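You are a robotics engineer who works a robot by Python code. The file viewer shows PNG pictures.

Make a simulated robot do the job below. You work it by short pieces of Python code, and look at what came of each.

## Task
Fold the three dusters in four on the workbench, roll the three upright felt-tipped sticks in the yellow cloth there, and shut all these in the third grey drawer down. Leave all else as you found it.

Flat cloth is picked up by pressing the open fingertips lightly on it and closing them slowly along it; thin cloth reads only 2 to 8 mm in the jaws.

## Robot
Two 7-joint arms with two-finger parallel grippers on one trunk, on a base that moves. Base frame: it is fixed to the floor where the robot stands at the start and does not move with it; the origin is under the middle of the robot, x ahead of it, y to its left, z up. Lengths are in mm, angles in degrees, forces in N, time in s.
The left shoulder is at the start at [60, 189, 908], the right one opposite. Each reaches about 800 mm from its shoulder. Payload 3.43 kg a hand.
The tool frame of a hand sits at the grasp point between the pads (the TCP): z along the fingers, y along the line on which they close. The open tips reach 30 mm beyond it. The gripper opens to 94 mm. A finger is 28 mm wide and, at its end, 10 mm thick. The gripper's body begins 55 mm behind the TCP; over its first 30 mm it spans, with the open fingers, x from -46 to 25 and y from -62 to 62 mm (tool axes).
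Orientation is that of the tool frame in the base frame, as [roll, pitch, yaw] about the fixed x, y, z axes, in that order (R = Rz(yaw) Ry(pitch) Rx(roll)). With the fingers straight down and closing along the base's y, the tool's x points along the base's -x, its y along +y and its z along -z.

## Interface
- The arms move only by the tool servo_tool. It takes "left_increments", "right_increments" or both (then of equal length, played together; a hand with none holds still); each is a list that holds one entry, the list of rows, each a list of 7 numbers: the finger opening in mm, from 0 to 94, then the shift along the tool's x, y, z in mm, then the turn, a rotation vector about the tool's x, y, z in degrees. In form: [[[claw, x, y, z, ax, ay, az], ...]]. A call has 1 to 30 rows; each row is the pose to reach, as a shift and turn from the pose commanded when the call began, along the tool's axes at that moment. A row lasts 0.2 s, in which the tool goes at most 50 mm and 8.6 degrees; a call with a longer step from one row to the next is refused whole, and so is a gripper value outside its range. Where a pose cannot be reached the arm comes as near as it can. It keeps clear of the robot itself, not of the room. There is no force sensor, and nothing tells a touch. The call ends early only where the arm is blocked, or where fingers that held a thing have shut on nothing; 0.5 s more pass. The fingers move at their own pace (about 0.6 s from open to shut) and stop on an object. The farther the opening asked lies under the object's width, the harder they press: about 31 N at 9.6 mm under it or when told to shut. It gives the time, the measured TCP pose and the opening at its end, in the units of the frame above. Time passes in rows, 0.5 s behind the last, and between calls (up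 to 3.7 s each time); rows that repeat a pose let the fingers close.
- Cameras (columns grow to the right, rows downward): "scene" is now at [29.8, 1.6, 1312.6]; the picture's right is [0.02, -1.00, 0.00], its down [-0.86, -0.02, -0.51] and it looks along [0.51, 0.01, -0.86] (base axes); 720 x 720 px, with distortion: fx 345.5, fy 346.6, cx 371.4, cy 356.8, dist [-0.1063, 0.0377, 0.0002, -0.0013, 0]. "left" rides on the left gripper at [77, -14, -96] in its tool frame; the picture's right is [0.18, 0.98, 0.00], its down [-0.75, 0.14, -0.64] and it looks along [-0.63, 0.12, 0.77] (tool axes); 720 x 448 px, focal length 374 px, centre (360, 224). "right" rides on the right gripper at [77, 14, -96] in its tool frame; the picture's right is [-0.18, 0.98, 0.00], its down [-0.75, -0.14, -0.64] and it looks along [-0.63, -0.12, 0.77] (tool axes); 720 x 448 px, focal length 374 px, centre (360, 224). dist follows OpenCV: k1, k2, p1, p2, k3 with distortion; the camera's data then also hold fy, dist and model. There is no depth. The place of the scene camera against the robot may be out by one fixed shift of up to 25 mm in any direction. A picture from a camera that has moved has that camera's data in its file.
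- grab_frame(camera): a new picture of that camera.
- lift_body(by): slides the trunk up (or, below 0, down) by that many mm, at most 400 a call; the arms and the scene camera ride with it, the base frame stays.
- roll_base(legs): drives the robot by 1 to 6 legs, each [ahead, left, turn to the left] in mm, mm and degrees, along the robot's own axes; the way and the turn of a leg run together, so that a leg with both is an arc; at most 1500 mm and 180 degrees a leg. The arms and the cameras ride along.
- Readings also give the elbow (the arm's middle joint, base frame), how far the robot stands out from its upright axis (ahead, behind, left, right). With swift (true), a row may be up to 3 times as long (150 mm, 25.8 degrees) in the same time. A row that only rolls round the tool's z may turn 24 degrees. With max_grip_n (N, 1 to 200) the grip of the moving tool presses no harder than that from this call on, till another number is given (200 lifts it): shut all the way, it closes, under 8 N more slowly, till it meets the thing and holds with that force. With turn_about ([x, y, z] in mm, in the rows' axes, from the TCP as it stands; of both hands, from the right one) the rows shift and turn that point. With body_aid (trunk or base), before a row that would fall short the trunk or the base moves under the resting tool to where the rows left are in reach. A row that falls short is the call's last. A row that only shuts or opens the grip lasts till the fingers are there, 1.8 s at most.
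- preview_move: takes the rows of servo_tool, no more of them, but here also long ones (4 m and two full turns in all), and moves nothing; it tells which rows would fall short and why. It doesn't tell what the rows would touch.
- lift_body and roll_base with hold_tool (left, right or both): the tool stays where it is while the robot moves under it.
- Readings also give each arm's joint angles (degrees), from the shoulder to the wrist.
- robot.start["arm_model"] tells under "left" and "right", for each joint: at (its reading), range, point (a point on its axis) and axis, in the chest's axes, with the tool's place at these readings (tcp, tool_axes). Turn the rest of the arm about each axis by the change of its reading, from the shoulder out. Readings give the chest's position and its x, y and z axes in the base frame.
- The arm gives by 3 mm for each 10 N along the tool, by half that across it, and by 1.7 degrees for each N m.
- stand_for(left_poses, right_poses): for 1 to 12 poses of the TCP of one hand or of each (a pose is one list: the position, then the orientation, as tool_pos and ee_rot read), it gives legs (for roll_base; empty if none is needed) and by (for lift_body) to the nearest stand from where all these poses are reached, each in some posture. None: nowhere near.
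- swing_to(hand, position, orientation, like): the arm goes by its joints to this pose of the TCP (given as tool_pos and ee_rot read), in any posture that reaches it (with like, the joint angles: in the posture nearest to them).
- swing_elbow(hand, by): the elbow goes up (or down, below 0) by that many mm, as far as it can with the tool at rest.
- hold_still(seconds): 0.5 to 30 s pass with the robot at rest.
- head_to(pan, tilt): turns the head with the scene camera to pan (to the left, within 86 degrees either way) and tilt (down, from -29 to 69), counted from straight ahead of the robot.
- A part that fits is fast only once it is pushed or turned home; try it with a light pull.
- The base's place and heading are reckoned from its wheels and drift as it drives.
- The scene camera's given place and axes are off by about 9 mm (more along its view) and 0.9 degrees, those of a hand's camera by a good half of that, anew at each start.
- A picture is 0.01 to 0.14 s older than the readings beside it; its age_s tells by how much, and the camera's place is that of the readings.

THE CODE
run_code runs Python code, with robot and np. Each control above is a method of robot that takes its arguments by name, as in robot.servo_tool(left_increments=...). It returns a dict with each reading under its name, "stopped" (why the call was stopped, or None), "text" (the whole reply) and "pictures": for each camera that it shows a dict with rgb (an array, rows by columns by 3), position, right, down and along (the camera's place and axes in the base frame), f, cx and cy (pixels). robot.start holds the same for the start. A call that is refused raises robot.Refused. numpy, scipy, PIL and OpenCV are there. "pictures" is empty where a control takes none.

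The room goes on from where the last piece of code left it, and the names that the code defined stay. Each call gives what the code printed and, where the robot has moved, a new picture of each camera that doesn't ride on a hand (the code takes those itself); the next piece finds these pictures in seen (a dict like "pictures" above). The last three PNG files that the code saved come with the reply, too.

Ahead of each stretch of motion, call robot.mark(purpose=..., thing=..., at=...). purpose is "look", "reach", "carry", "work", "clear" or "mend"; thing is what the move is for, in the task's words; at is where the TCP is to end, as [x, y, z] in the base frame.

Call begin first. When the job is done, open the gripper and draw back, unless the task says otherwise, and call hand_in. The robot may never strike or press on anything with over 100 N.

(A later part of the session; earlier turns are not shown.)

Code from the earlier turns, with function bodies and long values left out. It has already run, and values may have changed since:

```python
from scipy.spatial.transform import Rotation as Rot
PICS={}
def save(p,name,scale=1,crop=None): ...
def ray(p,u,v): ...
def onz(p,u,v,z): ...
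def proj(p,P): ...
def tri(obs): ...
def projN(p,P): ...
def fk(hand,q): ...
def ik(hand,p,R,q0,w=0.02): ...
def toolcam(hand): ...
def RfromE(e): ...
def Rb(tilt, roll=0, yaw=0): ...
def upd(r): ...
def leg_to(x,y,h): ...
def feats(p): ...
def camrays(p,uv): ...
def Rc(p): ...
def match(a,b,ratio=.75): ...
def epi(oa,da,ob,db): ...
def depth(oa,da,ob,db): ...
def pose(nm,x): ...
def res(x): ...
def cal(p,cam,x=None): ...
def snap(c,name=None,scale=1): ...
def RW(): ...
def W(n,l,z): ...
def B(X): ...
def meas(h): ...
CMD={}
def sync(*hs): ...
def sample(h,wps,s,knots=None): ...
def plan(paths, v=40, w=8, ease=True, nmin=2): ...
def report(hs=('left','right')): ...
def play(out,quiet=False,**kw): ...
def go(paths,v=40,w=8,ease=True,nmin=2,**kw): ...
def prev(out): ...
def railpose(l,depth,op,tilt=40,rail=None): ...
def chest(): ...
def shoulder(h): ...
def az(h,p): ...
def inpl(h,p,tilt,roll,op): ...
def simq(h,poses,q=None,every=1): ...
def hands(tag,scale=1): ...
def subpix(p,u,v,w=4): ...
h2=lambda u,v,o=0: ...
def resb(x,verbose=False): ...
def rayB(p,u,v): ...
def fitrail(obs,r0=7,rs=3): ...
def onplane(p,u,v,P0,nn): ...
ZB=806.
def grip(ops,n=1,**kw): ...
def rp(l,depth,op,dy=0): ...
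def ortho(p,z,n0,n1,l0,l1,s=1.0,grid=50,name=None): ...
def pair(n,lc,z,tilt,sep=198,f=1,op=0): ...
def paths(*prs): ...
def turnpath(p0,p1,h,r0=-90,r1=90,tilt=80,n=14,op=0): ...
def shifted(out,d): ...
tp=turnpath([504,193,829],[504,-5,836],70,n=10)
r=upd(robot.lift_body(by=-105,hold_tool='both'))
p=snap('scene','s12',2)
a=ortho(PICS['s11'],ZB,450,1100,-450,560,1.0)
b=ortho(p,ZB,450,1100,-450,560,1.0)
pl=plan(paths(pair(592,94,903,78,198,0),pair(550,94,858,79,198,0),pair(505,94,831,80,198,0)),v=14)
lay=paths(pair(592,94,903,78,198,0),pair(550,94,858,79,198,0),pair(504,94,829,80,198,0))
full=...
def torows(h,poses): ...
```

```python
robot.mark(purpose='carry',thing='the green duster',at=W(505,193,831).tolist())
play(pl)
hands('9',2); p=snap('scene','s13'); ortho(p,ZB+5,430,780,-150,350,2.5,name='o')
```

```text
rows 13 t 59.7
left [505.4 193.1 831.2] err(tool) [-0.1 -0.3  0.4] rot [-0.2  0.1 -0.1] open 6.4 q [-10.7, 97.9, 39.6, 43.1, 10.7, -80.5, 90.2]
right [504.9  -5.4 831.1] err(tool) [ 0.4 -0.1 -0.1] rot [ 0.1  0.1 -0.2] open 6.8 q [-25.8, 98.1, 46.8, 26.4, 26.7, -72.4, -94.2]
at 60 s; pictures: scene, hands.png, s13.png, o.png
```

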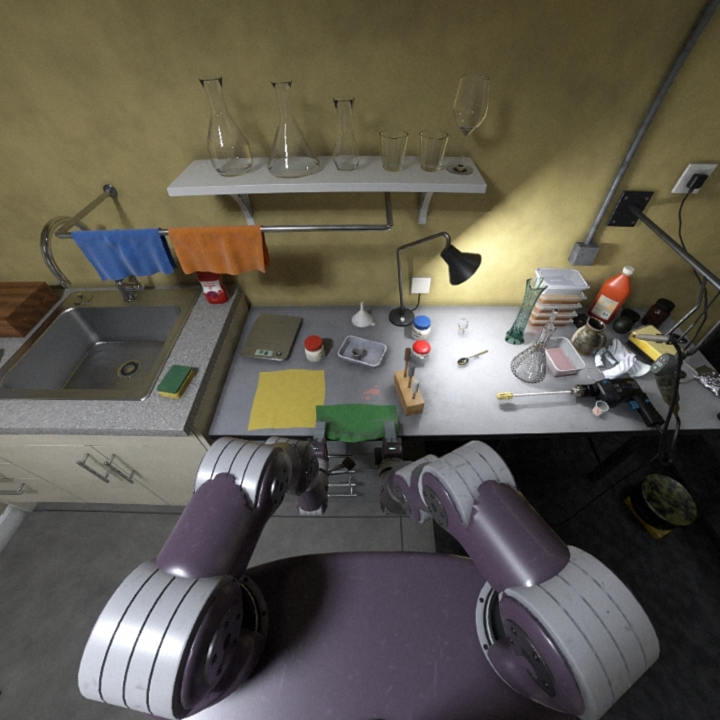

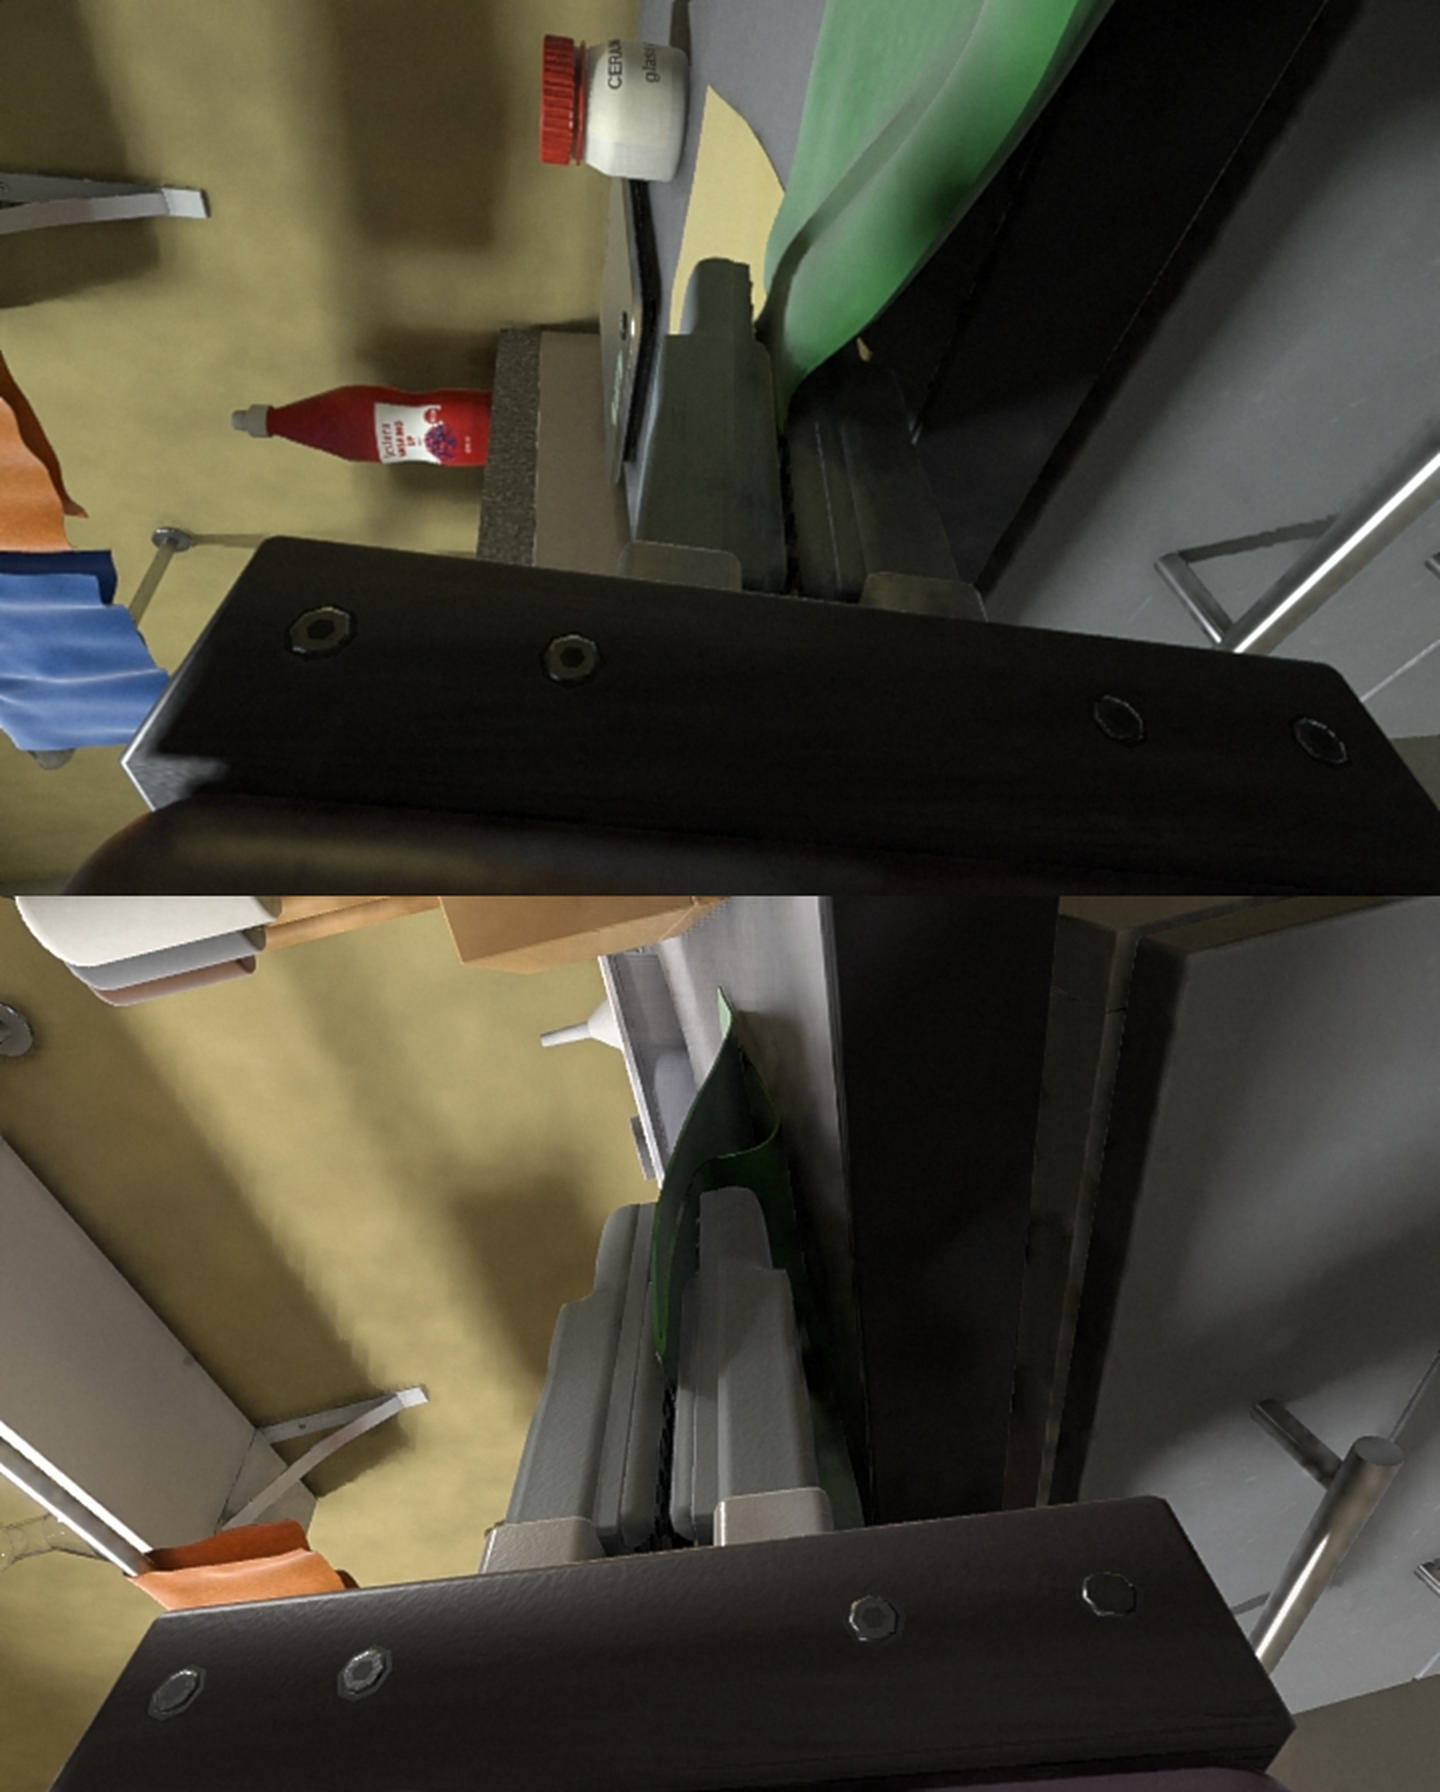

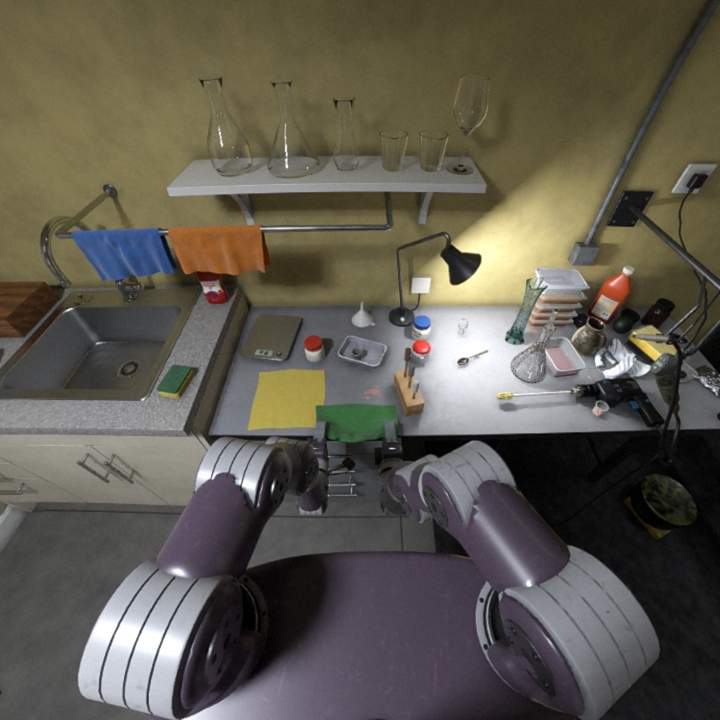

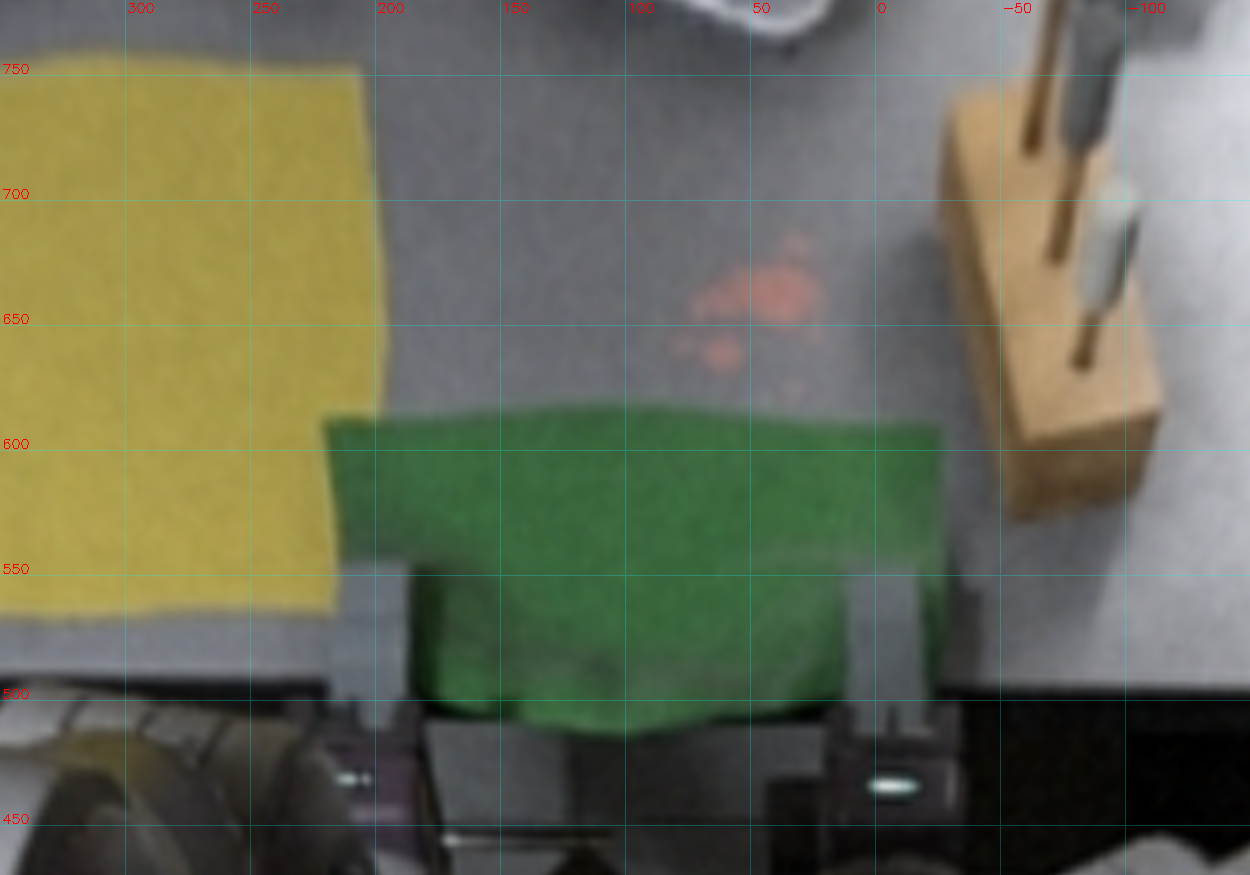

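```python
robot.mark(purpose='clear',thing='the green duster',at=W(440,-200,950).tolist())
R=Rb(80,-90)
o1=[(np.array([505,-5,832.]),R,18)]*2
CM=CMD['right']; CMD['right']=list(o1[-1])
o2=plan({'right':[([505,-48,832],R,18),([470,-110,860],R,24),([440,-200,950],Rb(70,-90,-5),40)]},v=22)['right']; CMD['right']=CM
play({'right':o1+o2})
robot.mark(purpose='work',thing='the green duster',at=W(505,193,831).tolist())
r=upd(robot.lift_body(by=-95,hold_tool='left')); print(r['text']); report(); sync('right')
hands('10',2); p=snap('scene','s14'); ortho(p,ZB+5,430,780,-150,350,2.5,name='o')
```

```text
rows 16 t 63.7
right [ 439.6 -200.5  949.2] err(tool) [ 0.5  0.9 -0.1] rot [ 0.1 -0.1 -0.1] open 38.8 q [13.3, 46.6, 79.6, 62.4, -8.2, -78.7, -91.5]
time: 65.9
left_tool_pos: [540.1, -9.0, 832.5]
left_ee_rot: [-100.2, -0.1, -111.9]
left_opening: 6.4
left_joint angles: [-10.8, 94.5, 39.3, 49.1, 10.7, -82.7, 90.6]
left_elbow: [334.0, 78.9, 1142.0]
right_tool_pos: [333.4, -349.6, 921.1]
right_ee_rot: [-109.8, -0.2, -116.7]
right_opening: 38.8
right_joint angles: [13.4, 49.8, 79.3, 59.4, -8.2, -78.8, -91.5]
right_elbow: [165.0, -265.0, 1263.9]
right hand out of reach, approached as far as the arm can: row 1
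trunk travel left (down, up): [-861.0, 129.0]
robot x, y, heading: [-2.8, 59.5, -22.0]
stands out: [560.0, 260.0, 260.0, 350.0]
chest position: [0.3, 59.6, 1288.8]
chest axes: [[0.9274, -0.3741, -0.0018], [0.3741, 0.9274, 0.0004], [0.0015, -0.0011, 1.0]]
head pan, tilt: [-0.1, 48.0]
left [504.8 192.2 832.5] err(tool) [ 0.8 -1.4 -0.4] rot [-0.2  0.1 -0.1] open 6.4 q [-10.8, 94.5, 39.3, 49.1, 10.7, -82.7, 90.6]
right [ 439.4 -200.8  921.1] err(tool) [ 0.8 27.3  9.4] rot [ 0.2 -0.  -0.2] open 38.8 q [13.4, 49.8, 79.3, 59.4, -8.2, -78.8, -91.5]
at 66 s; pictures: scene, hands.png, s14.png, o.png
```

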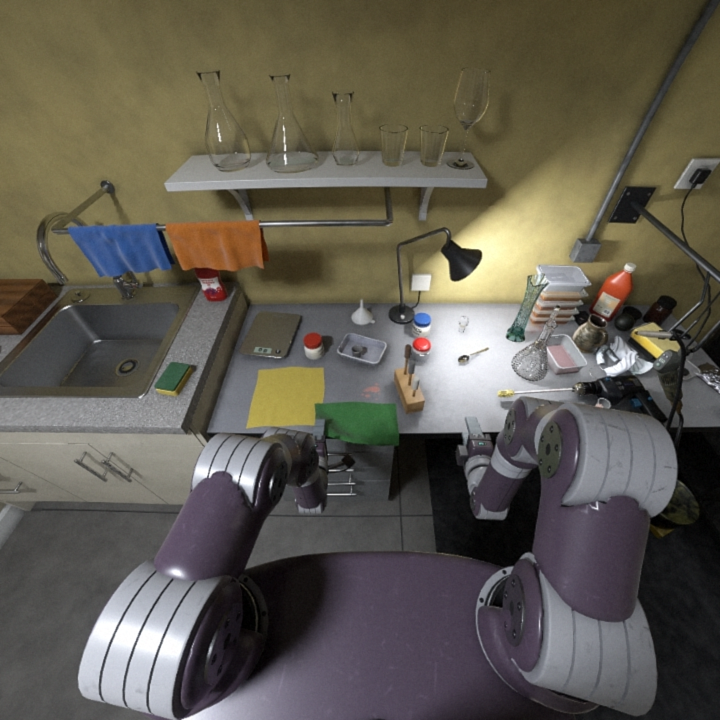

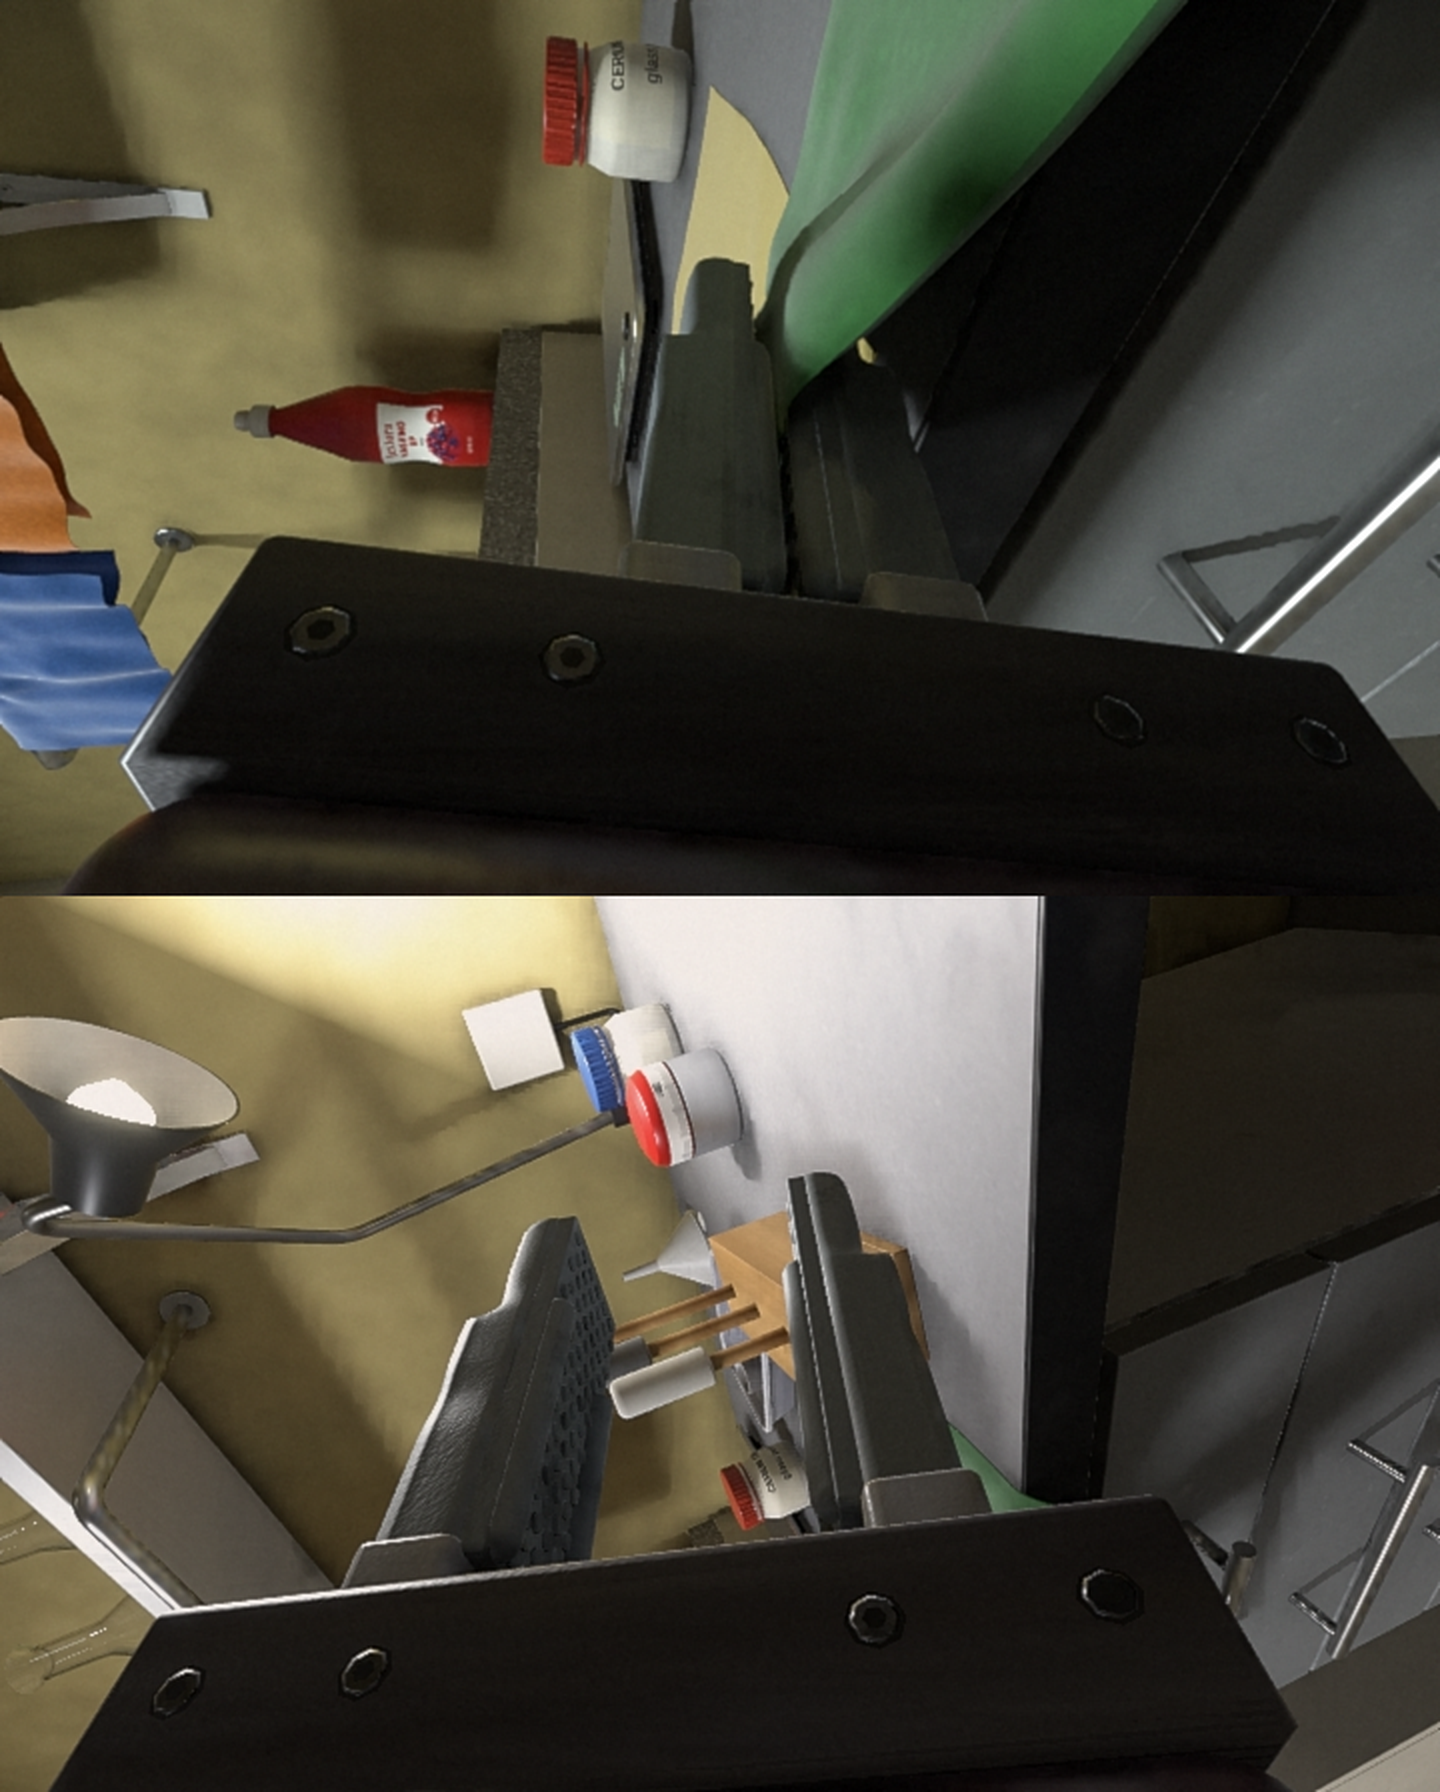

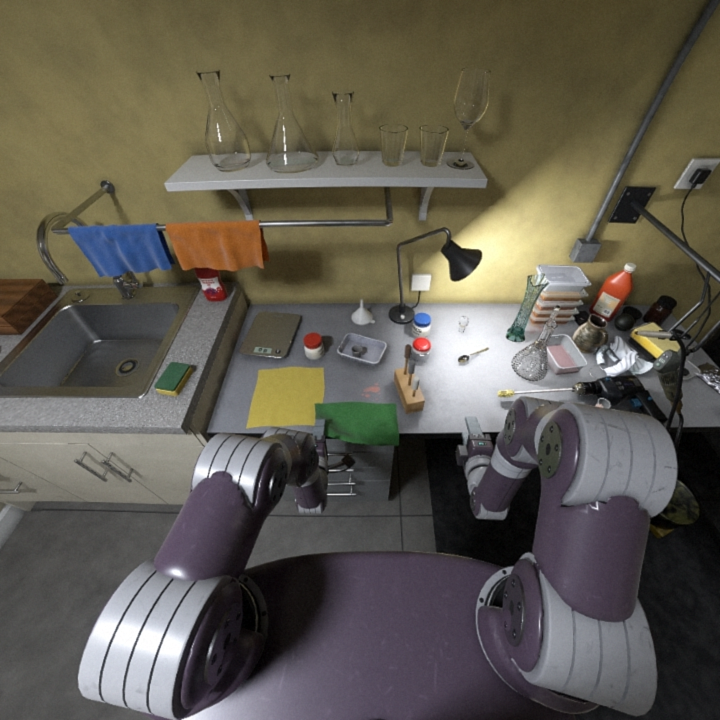

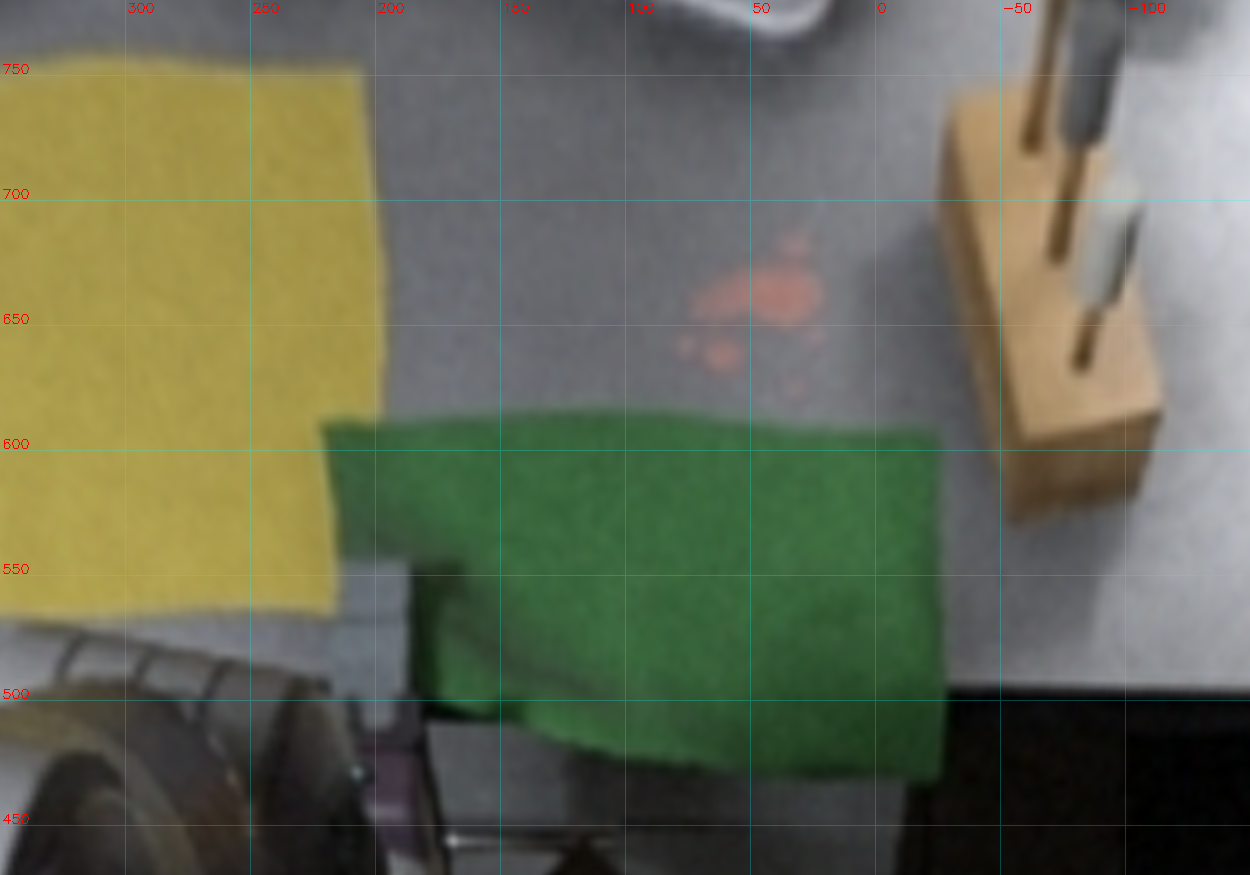

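```python
def turn2(p0,p1,h,t0=80,t1=80,r0=-90,r1=90,n=24,fwd=12,op=0):
    out=[]; vel=np.ones(n); vel[0]=vel[-1]=.5
    for t in np.cumsum(vel)/vel.sum():
        a=np.pi*t; s=(1-np.cos(a))/2
        p=np.array(p0)*(1-s)+np.array(p1)*s+np.array([fwd*np.sin(np.pi*t**3),0,h*np.sin(a)])
        out.append((p,Rb(t0+(t1-t0)*t**2,r0+(r1-r0)*t),op))
    return out
for t1 in (80,76,72):
    tp=turn2([505,193,831],[500,-7,838+(80-t1)*.5],68,t1=t1)
    print(t1,end=' '); prev({'left':tp+[(tp[-1][0]+[0,-42,0],tp[-1][1],18)]})
```

```text
80 left hand would fall short: row 25, 26 (row 25: the arm would meet the robot's body; short by 37.0 mm and 0.0 degrees; the last pose is in reach with the trunk moved by -50.0 mm; with body_aid the robot looks for a place from which the rows are in reach)
76 left hand would fall short: row 25, 26 (row 25: the arm would meet the robot's body; short by 9.0 mm and 0.0 degrees; the last pose is in reach with the trunk moved by -50.0 mm; with body_aid the robot looks for a place from which the rows are in reach)
72 every row is in reach
at 66 s; pictures: scene
```

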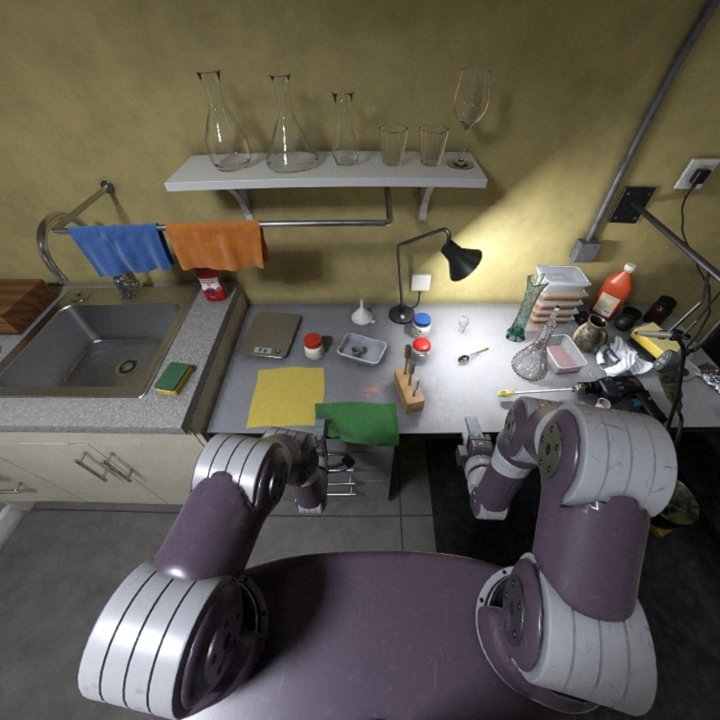

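```python
tp=turn2([505,193,831],[501,-7,838],68,t1=79)
robot.mark(purpose='work',thing='the green duster',at=W(501,-7,838).tolist())
play({'left':tp[:17]})
hands('11',2); p=snap('scene','s15'); save(p,'c',6,(280,360,450,480))
```

```text
rows 17 t 70.3
left [512.3  29.6 890.6] err(tool) [-1.   0.4 -0.7] rot [ 0.3  0.1 -0. ] open 6.4 q [-37.9, 86.7, 30.2, 57.2, 38.7, -74.7, -42.7]
at 70 s; pictures: scene, hands.png, s15.png, c.png
```

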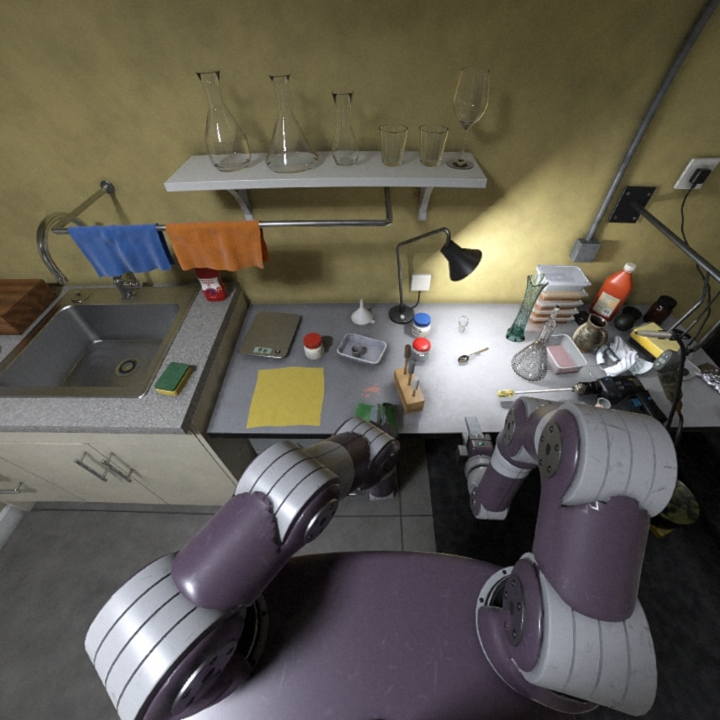

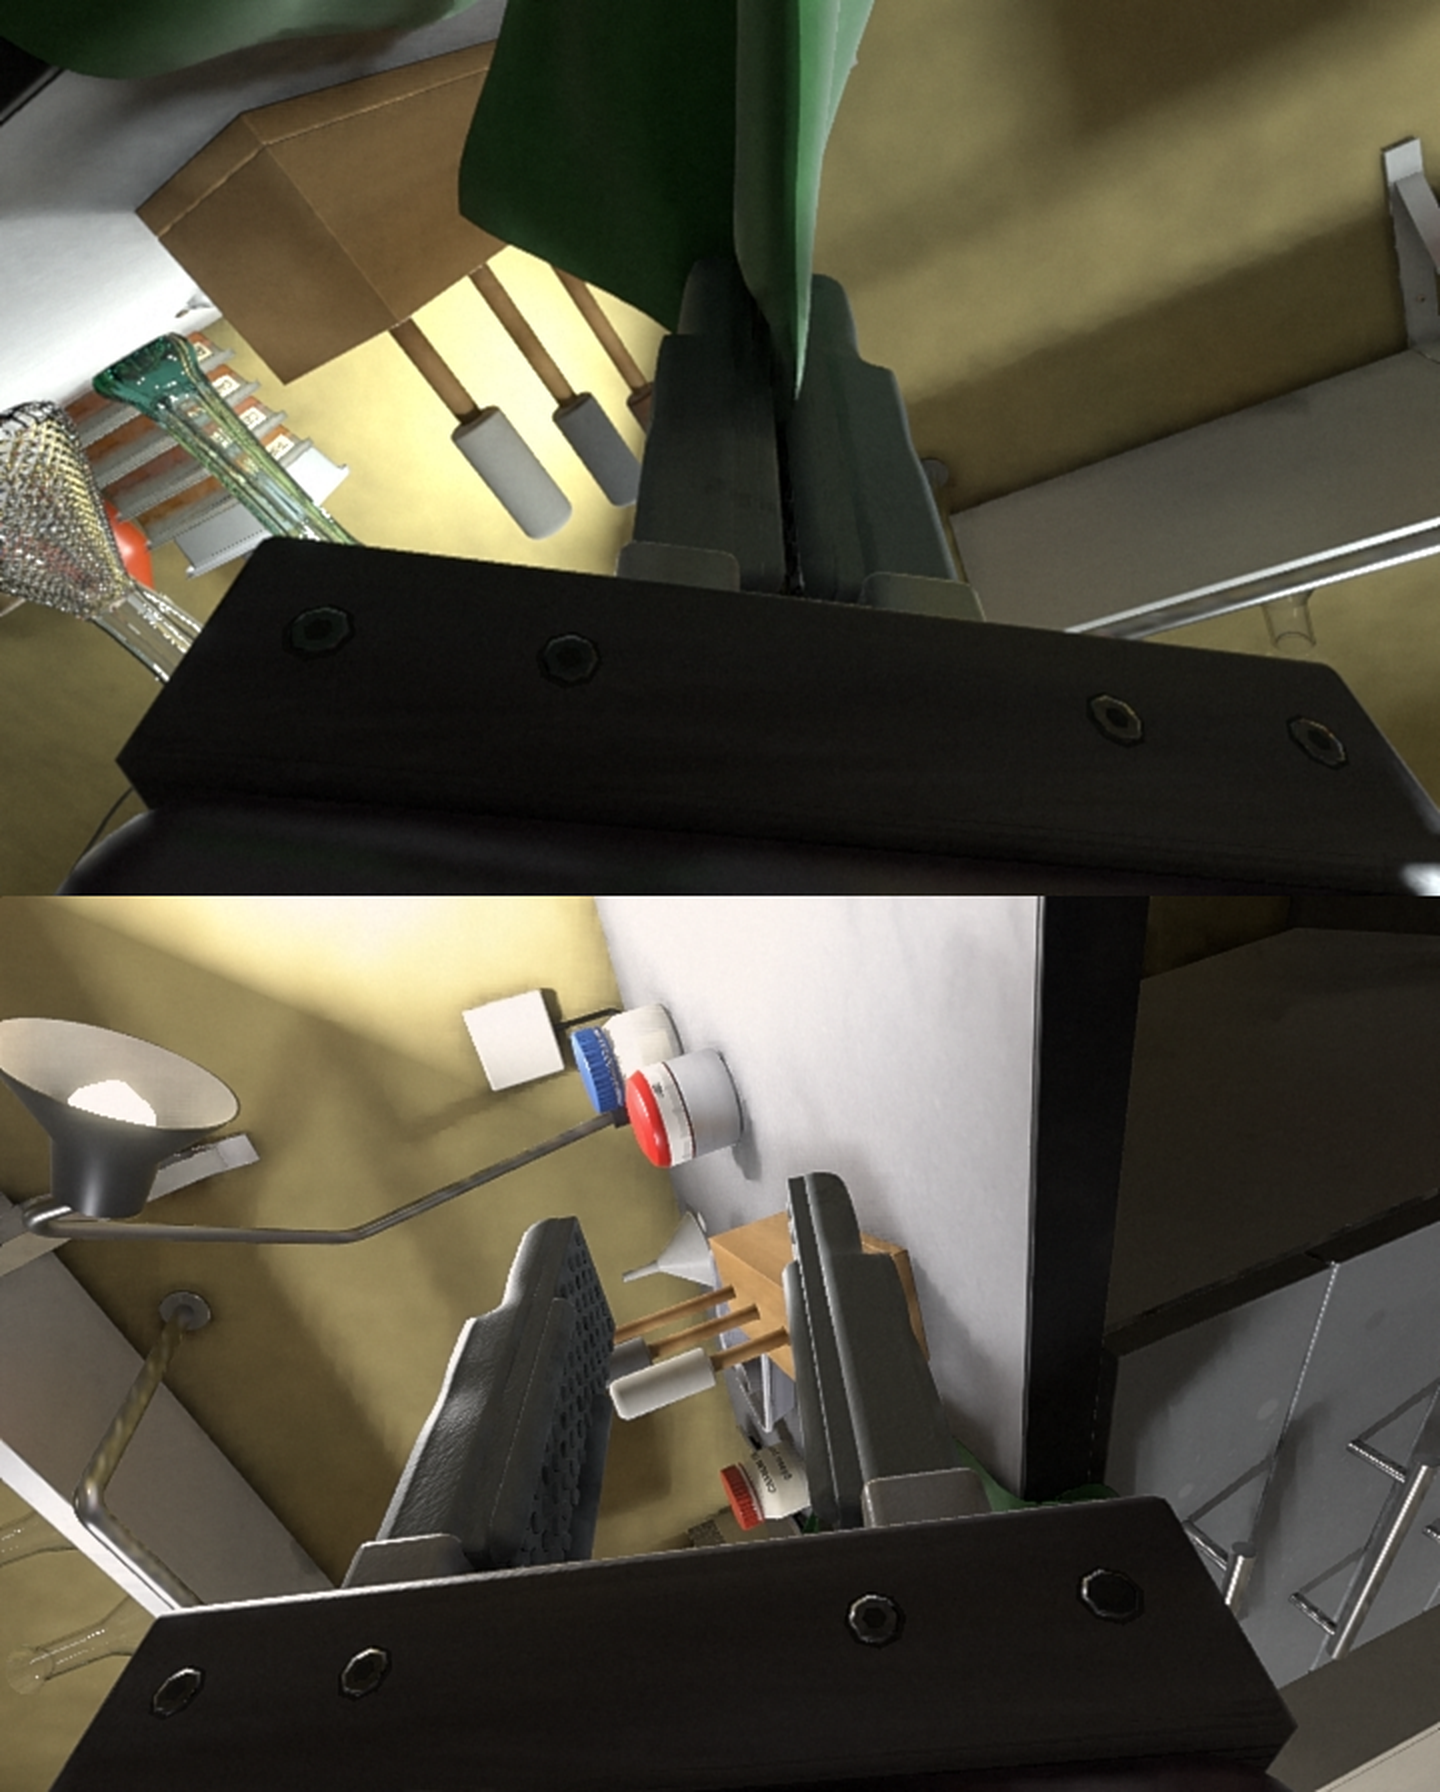

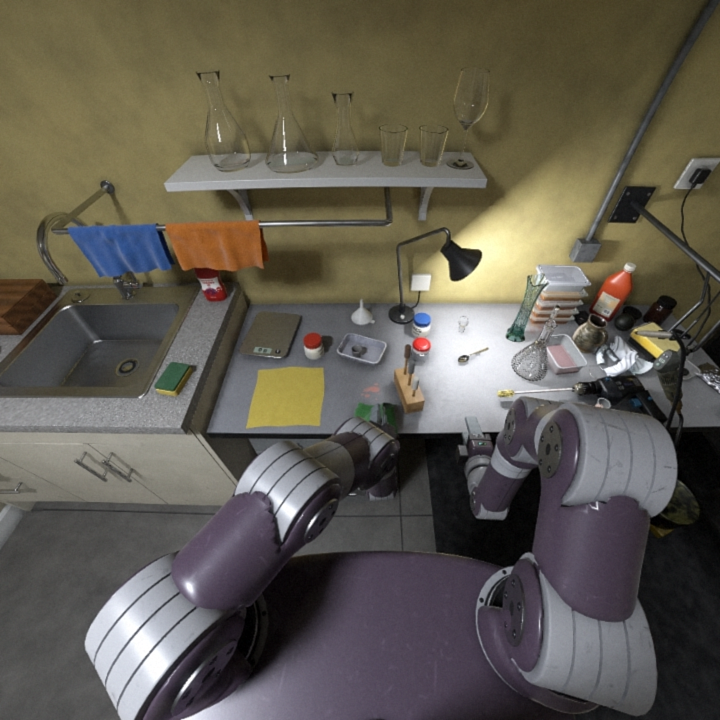

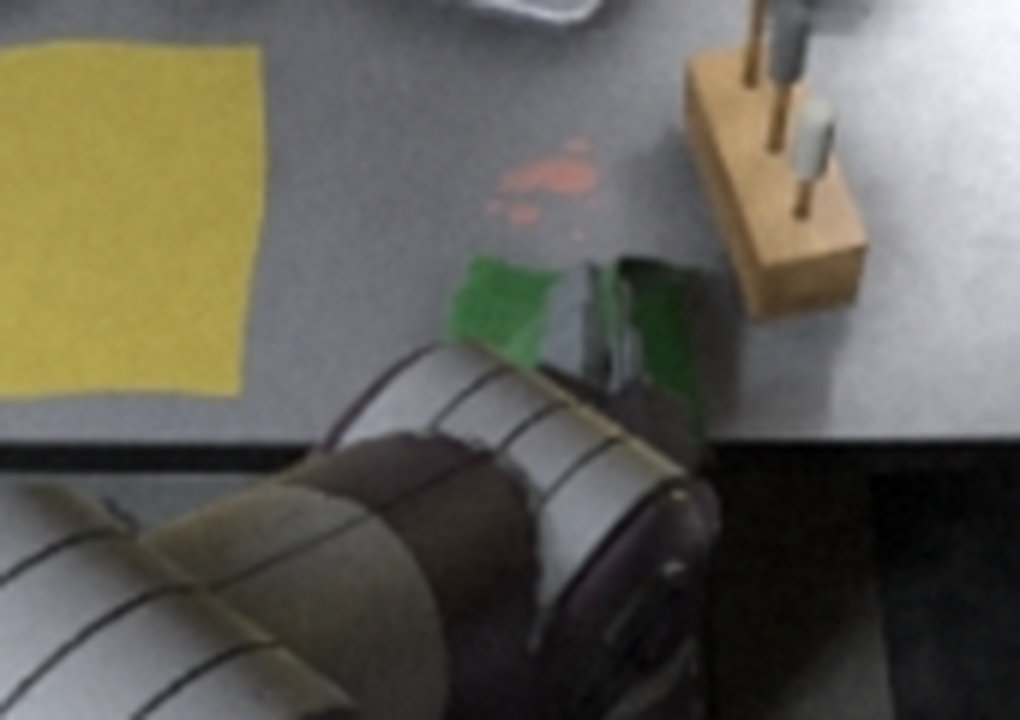

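```python
pl=plan({'left':[([538,4,878],Rb(80,62),0),([530,-6,856],Rb(80,80),0),([501,-7,838],Rb(79,90),0)]},v=14)
robot.mark(purpose='work',thing='the green duster',at=W(501,-7,838).tolist())
play(pl)
hands('12',2); p=snap('scene','s16'); save(p,'c',6,(280,360,450,480))
```

```text
rows 10 t 72.8
left [500.4  -6.8 839.9] err(tool) [ 0.2  1.8 -0.9] rot [ 0.1 -0.1  0.1] open 6.4 q [-43.5, 104.2, 17.2, 46.4, 46.0, -70.4, -98.9]
at 73 s; pictures: scene, hands.png, s16.png, c.png
```

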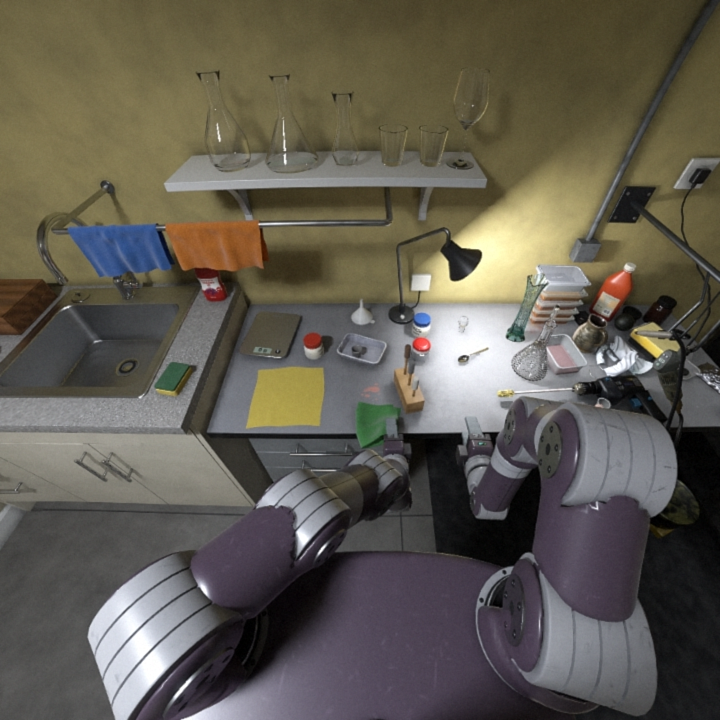

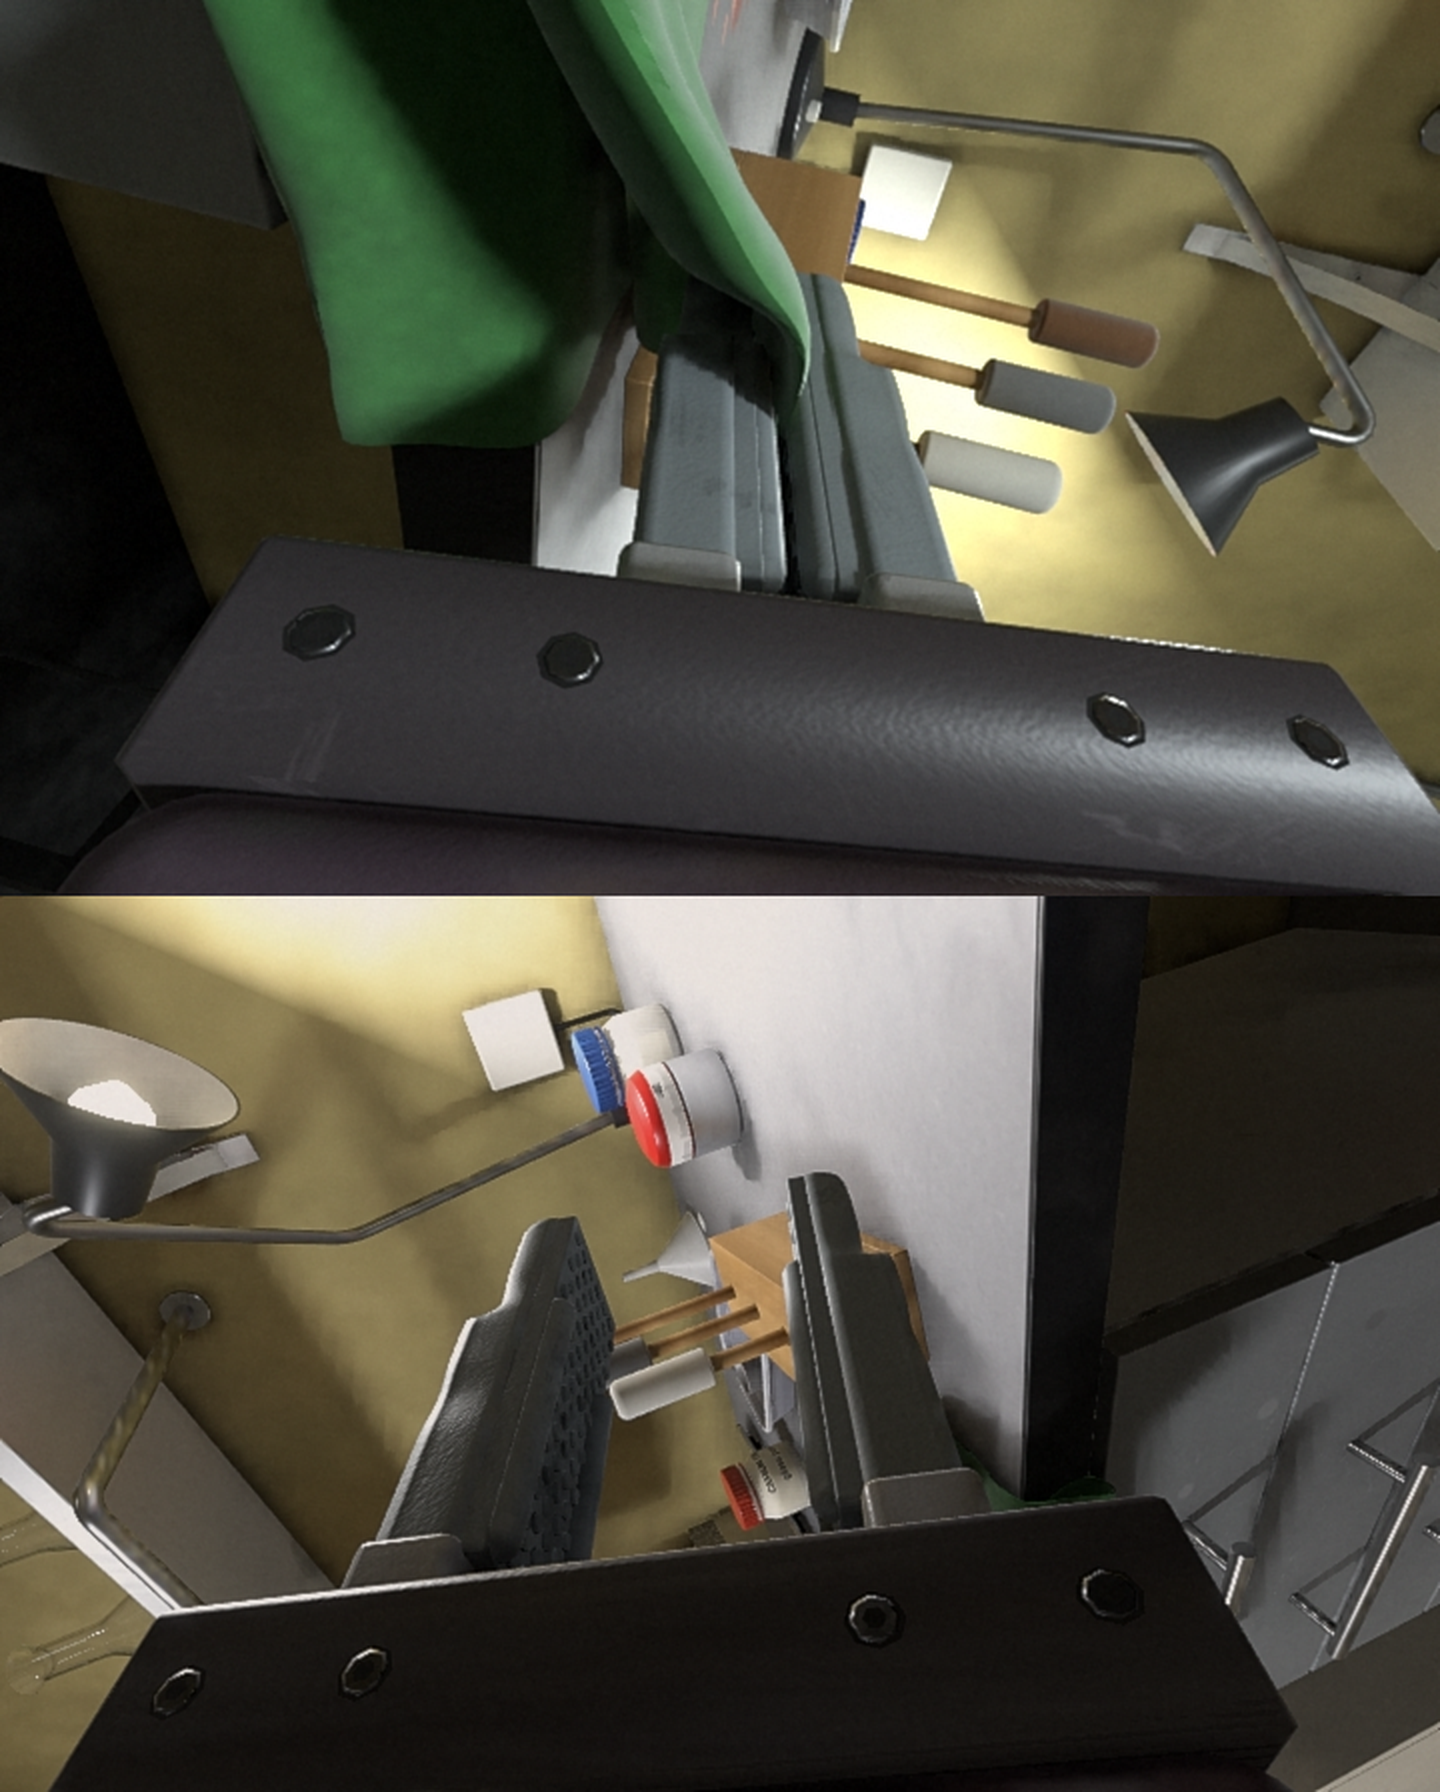

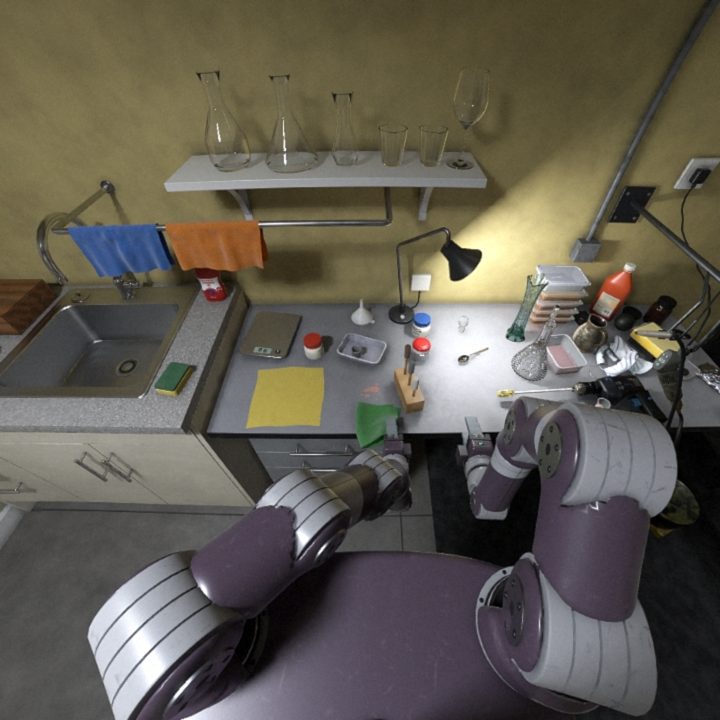

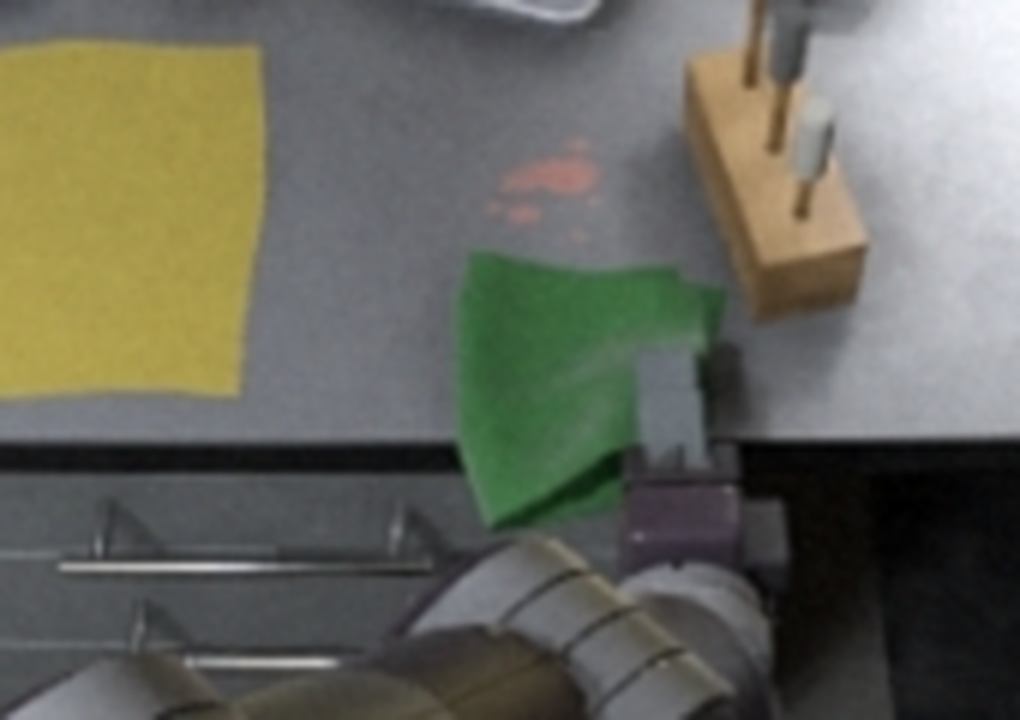

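```python
a=ortho(PICS['s14'],ZB+5,440,660,-80,240,3,grid=20);b=ortho(PICS['s16'],ZB+5,440,660,-80,240,3,grid=20); save(np.vstack([a,b]),'o')
l12=PICS['l12']
for uv in [(345,443),(560,430),(628,315)]:
    o,d=rayB(l12,*h2(*uv)); print(uv,[ (o+d*(l-o[1])/d[1]).round() for l in(-15,-25)])
```

```text
(345, 443) [array([478., -15., 781.]), array([488., -25., 774.])]
(560, 430) [array([495., -15., 809.]), array([506., -25., 805.])]
(628, 315) [array([536., -15., 809.]), array([552., -25., 804.])]
at 73 s; pictures: o.png
```

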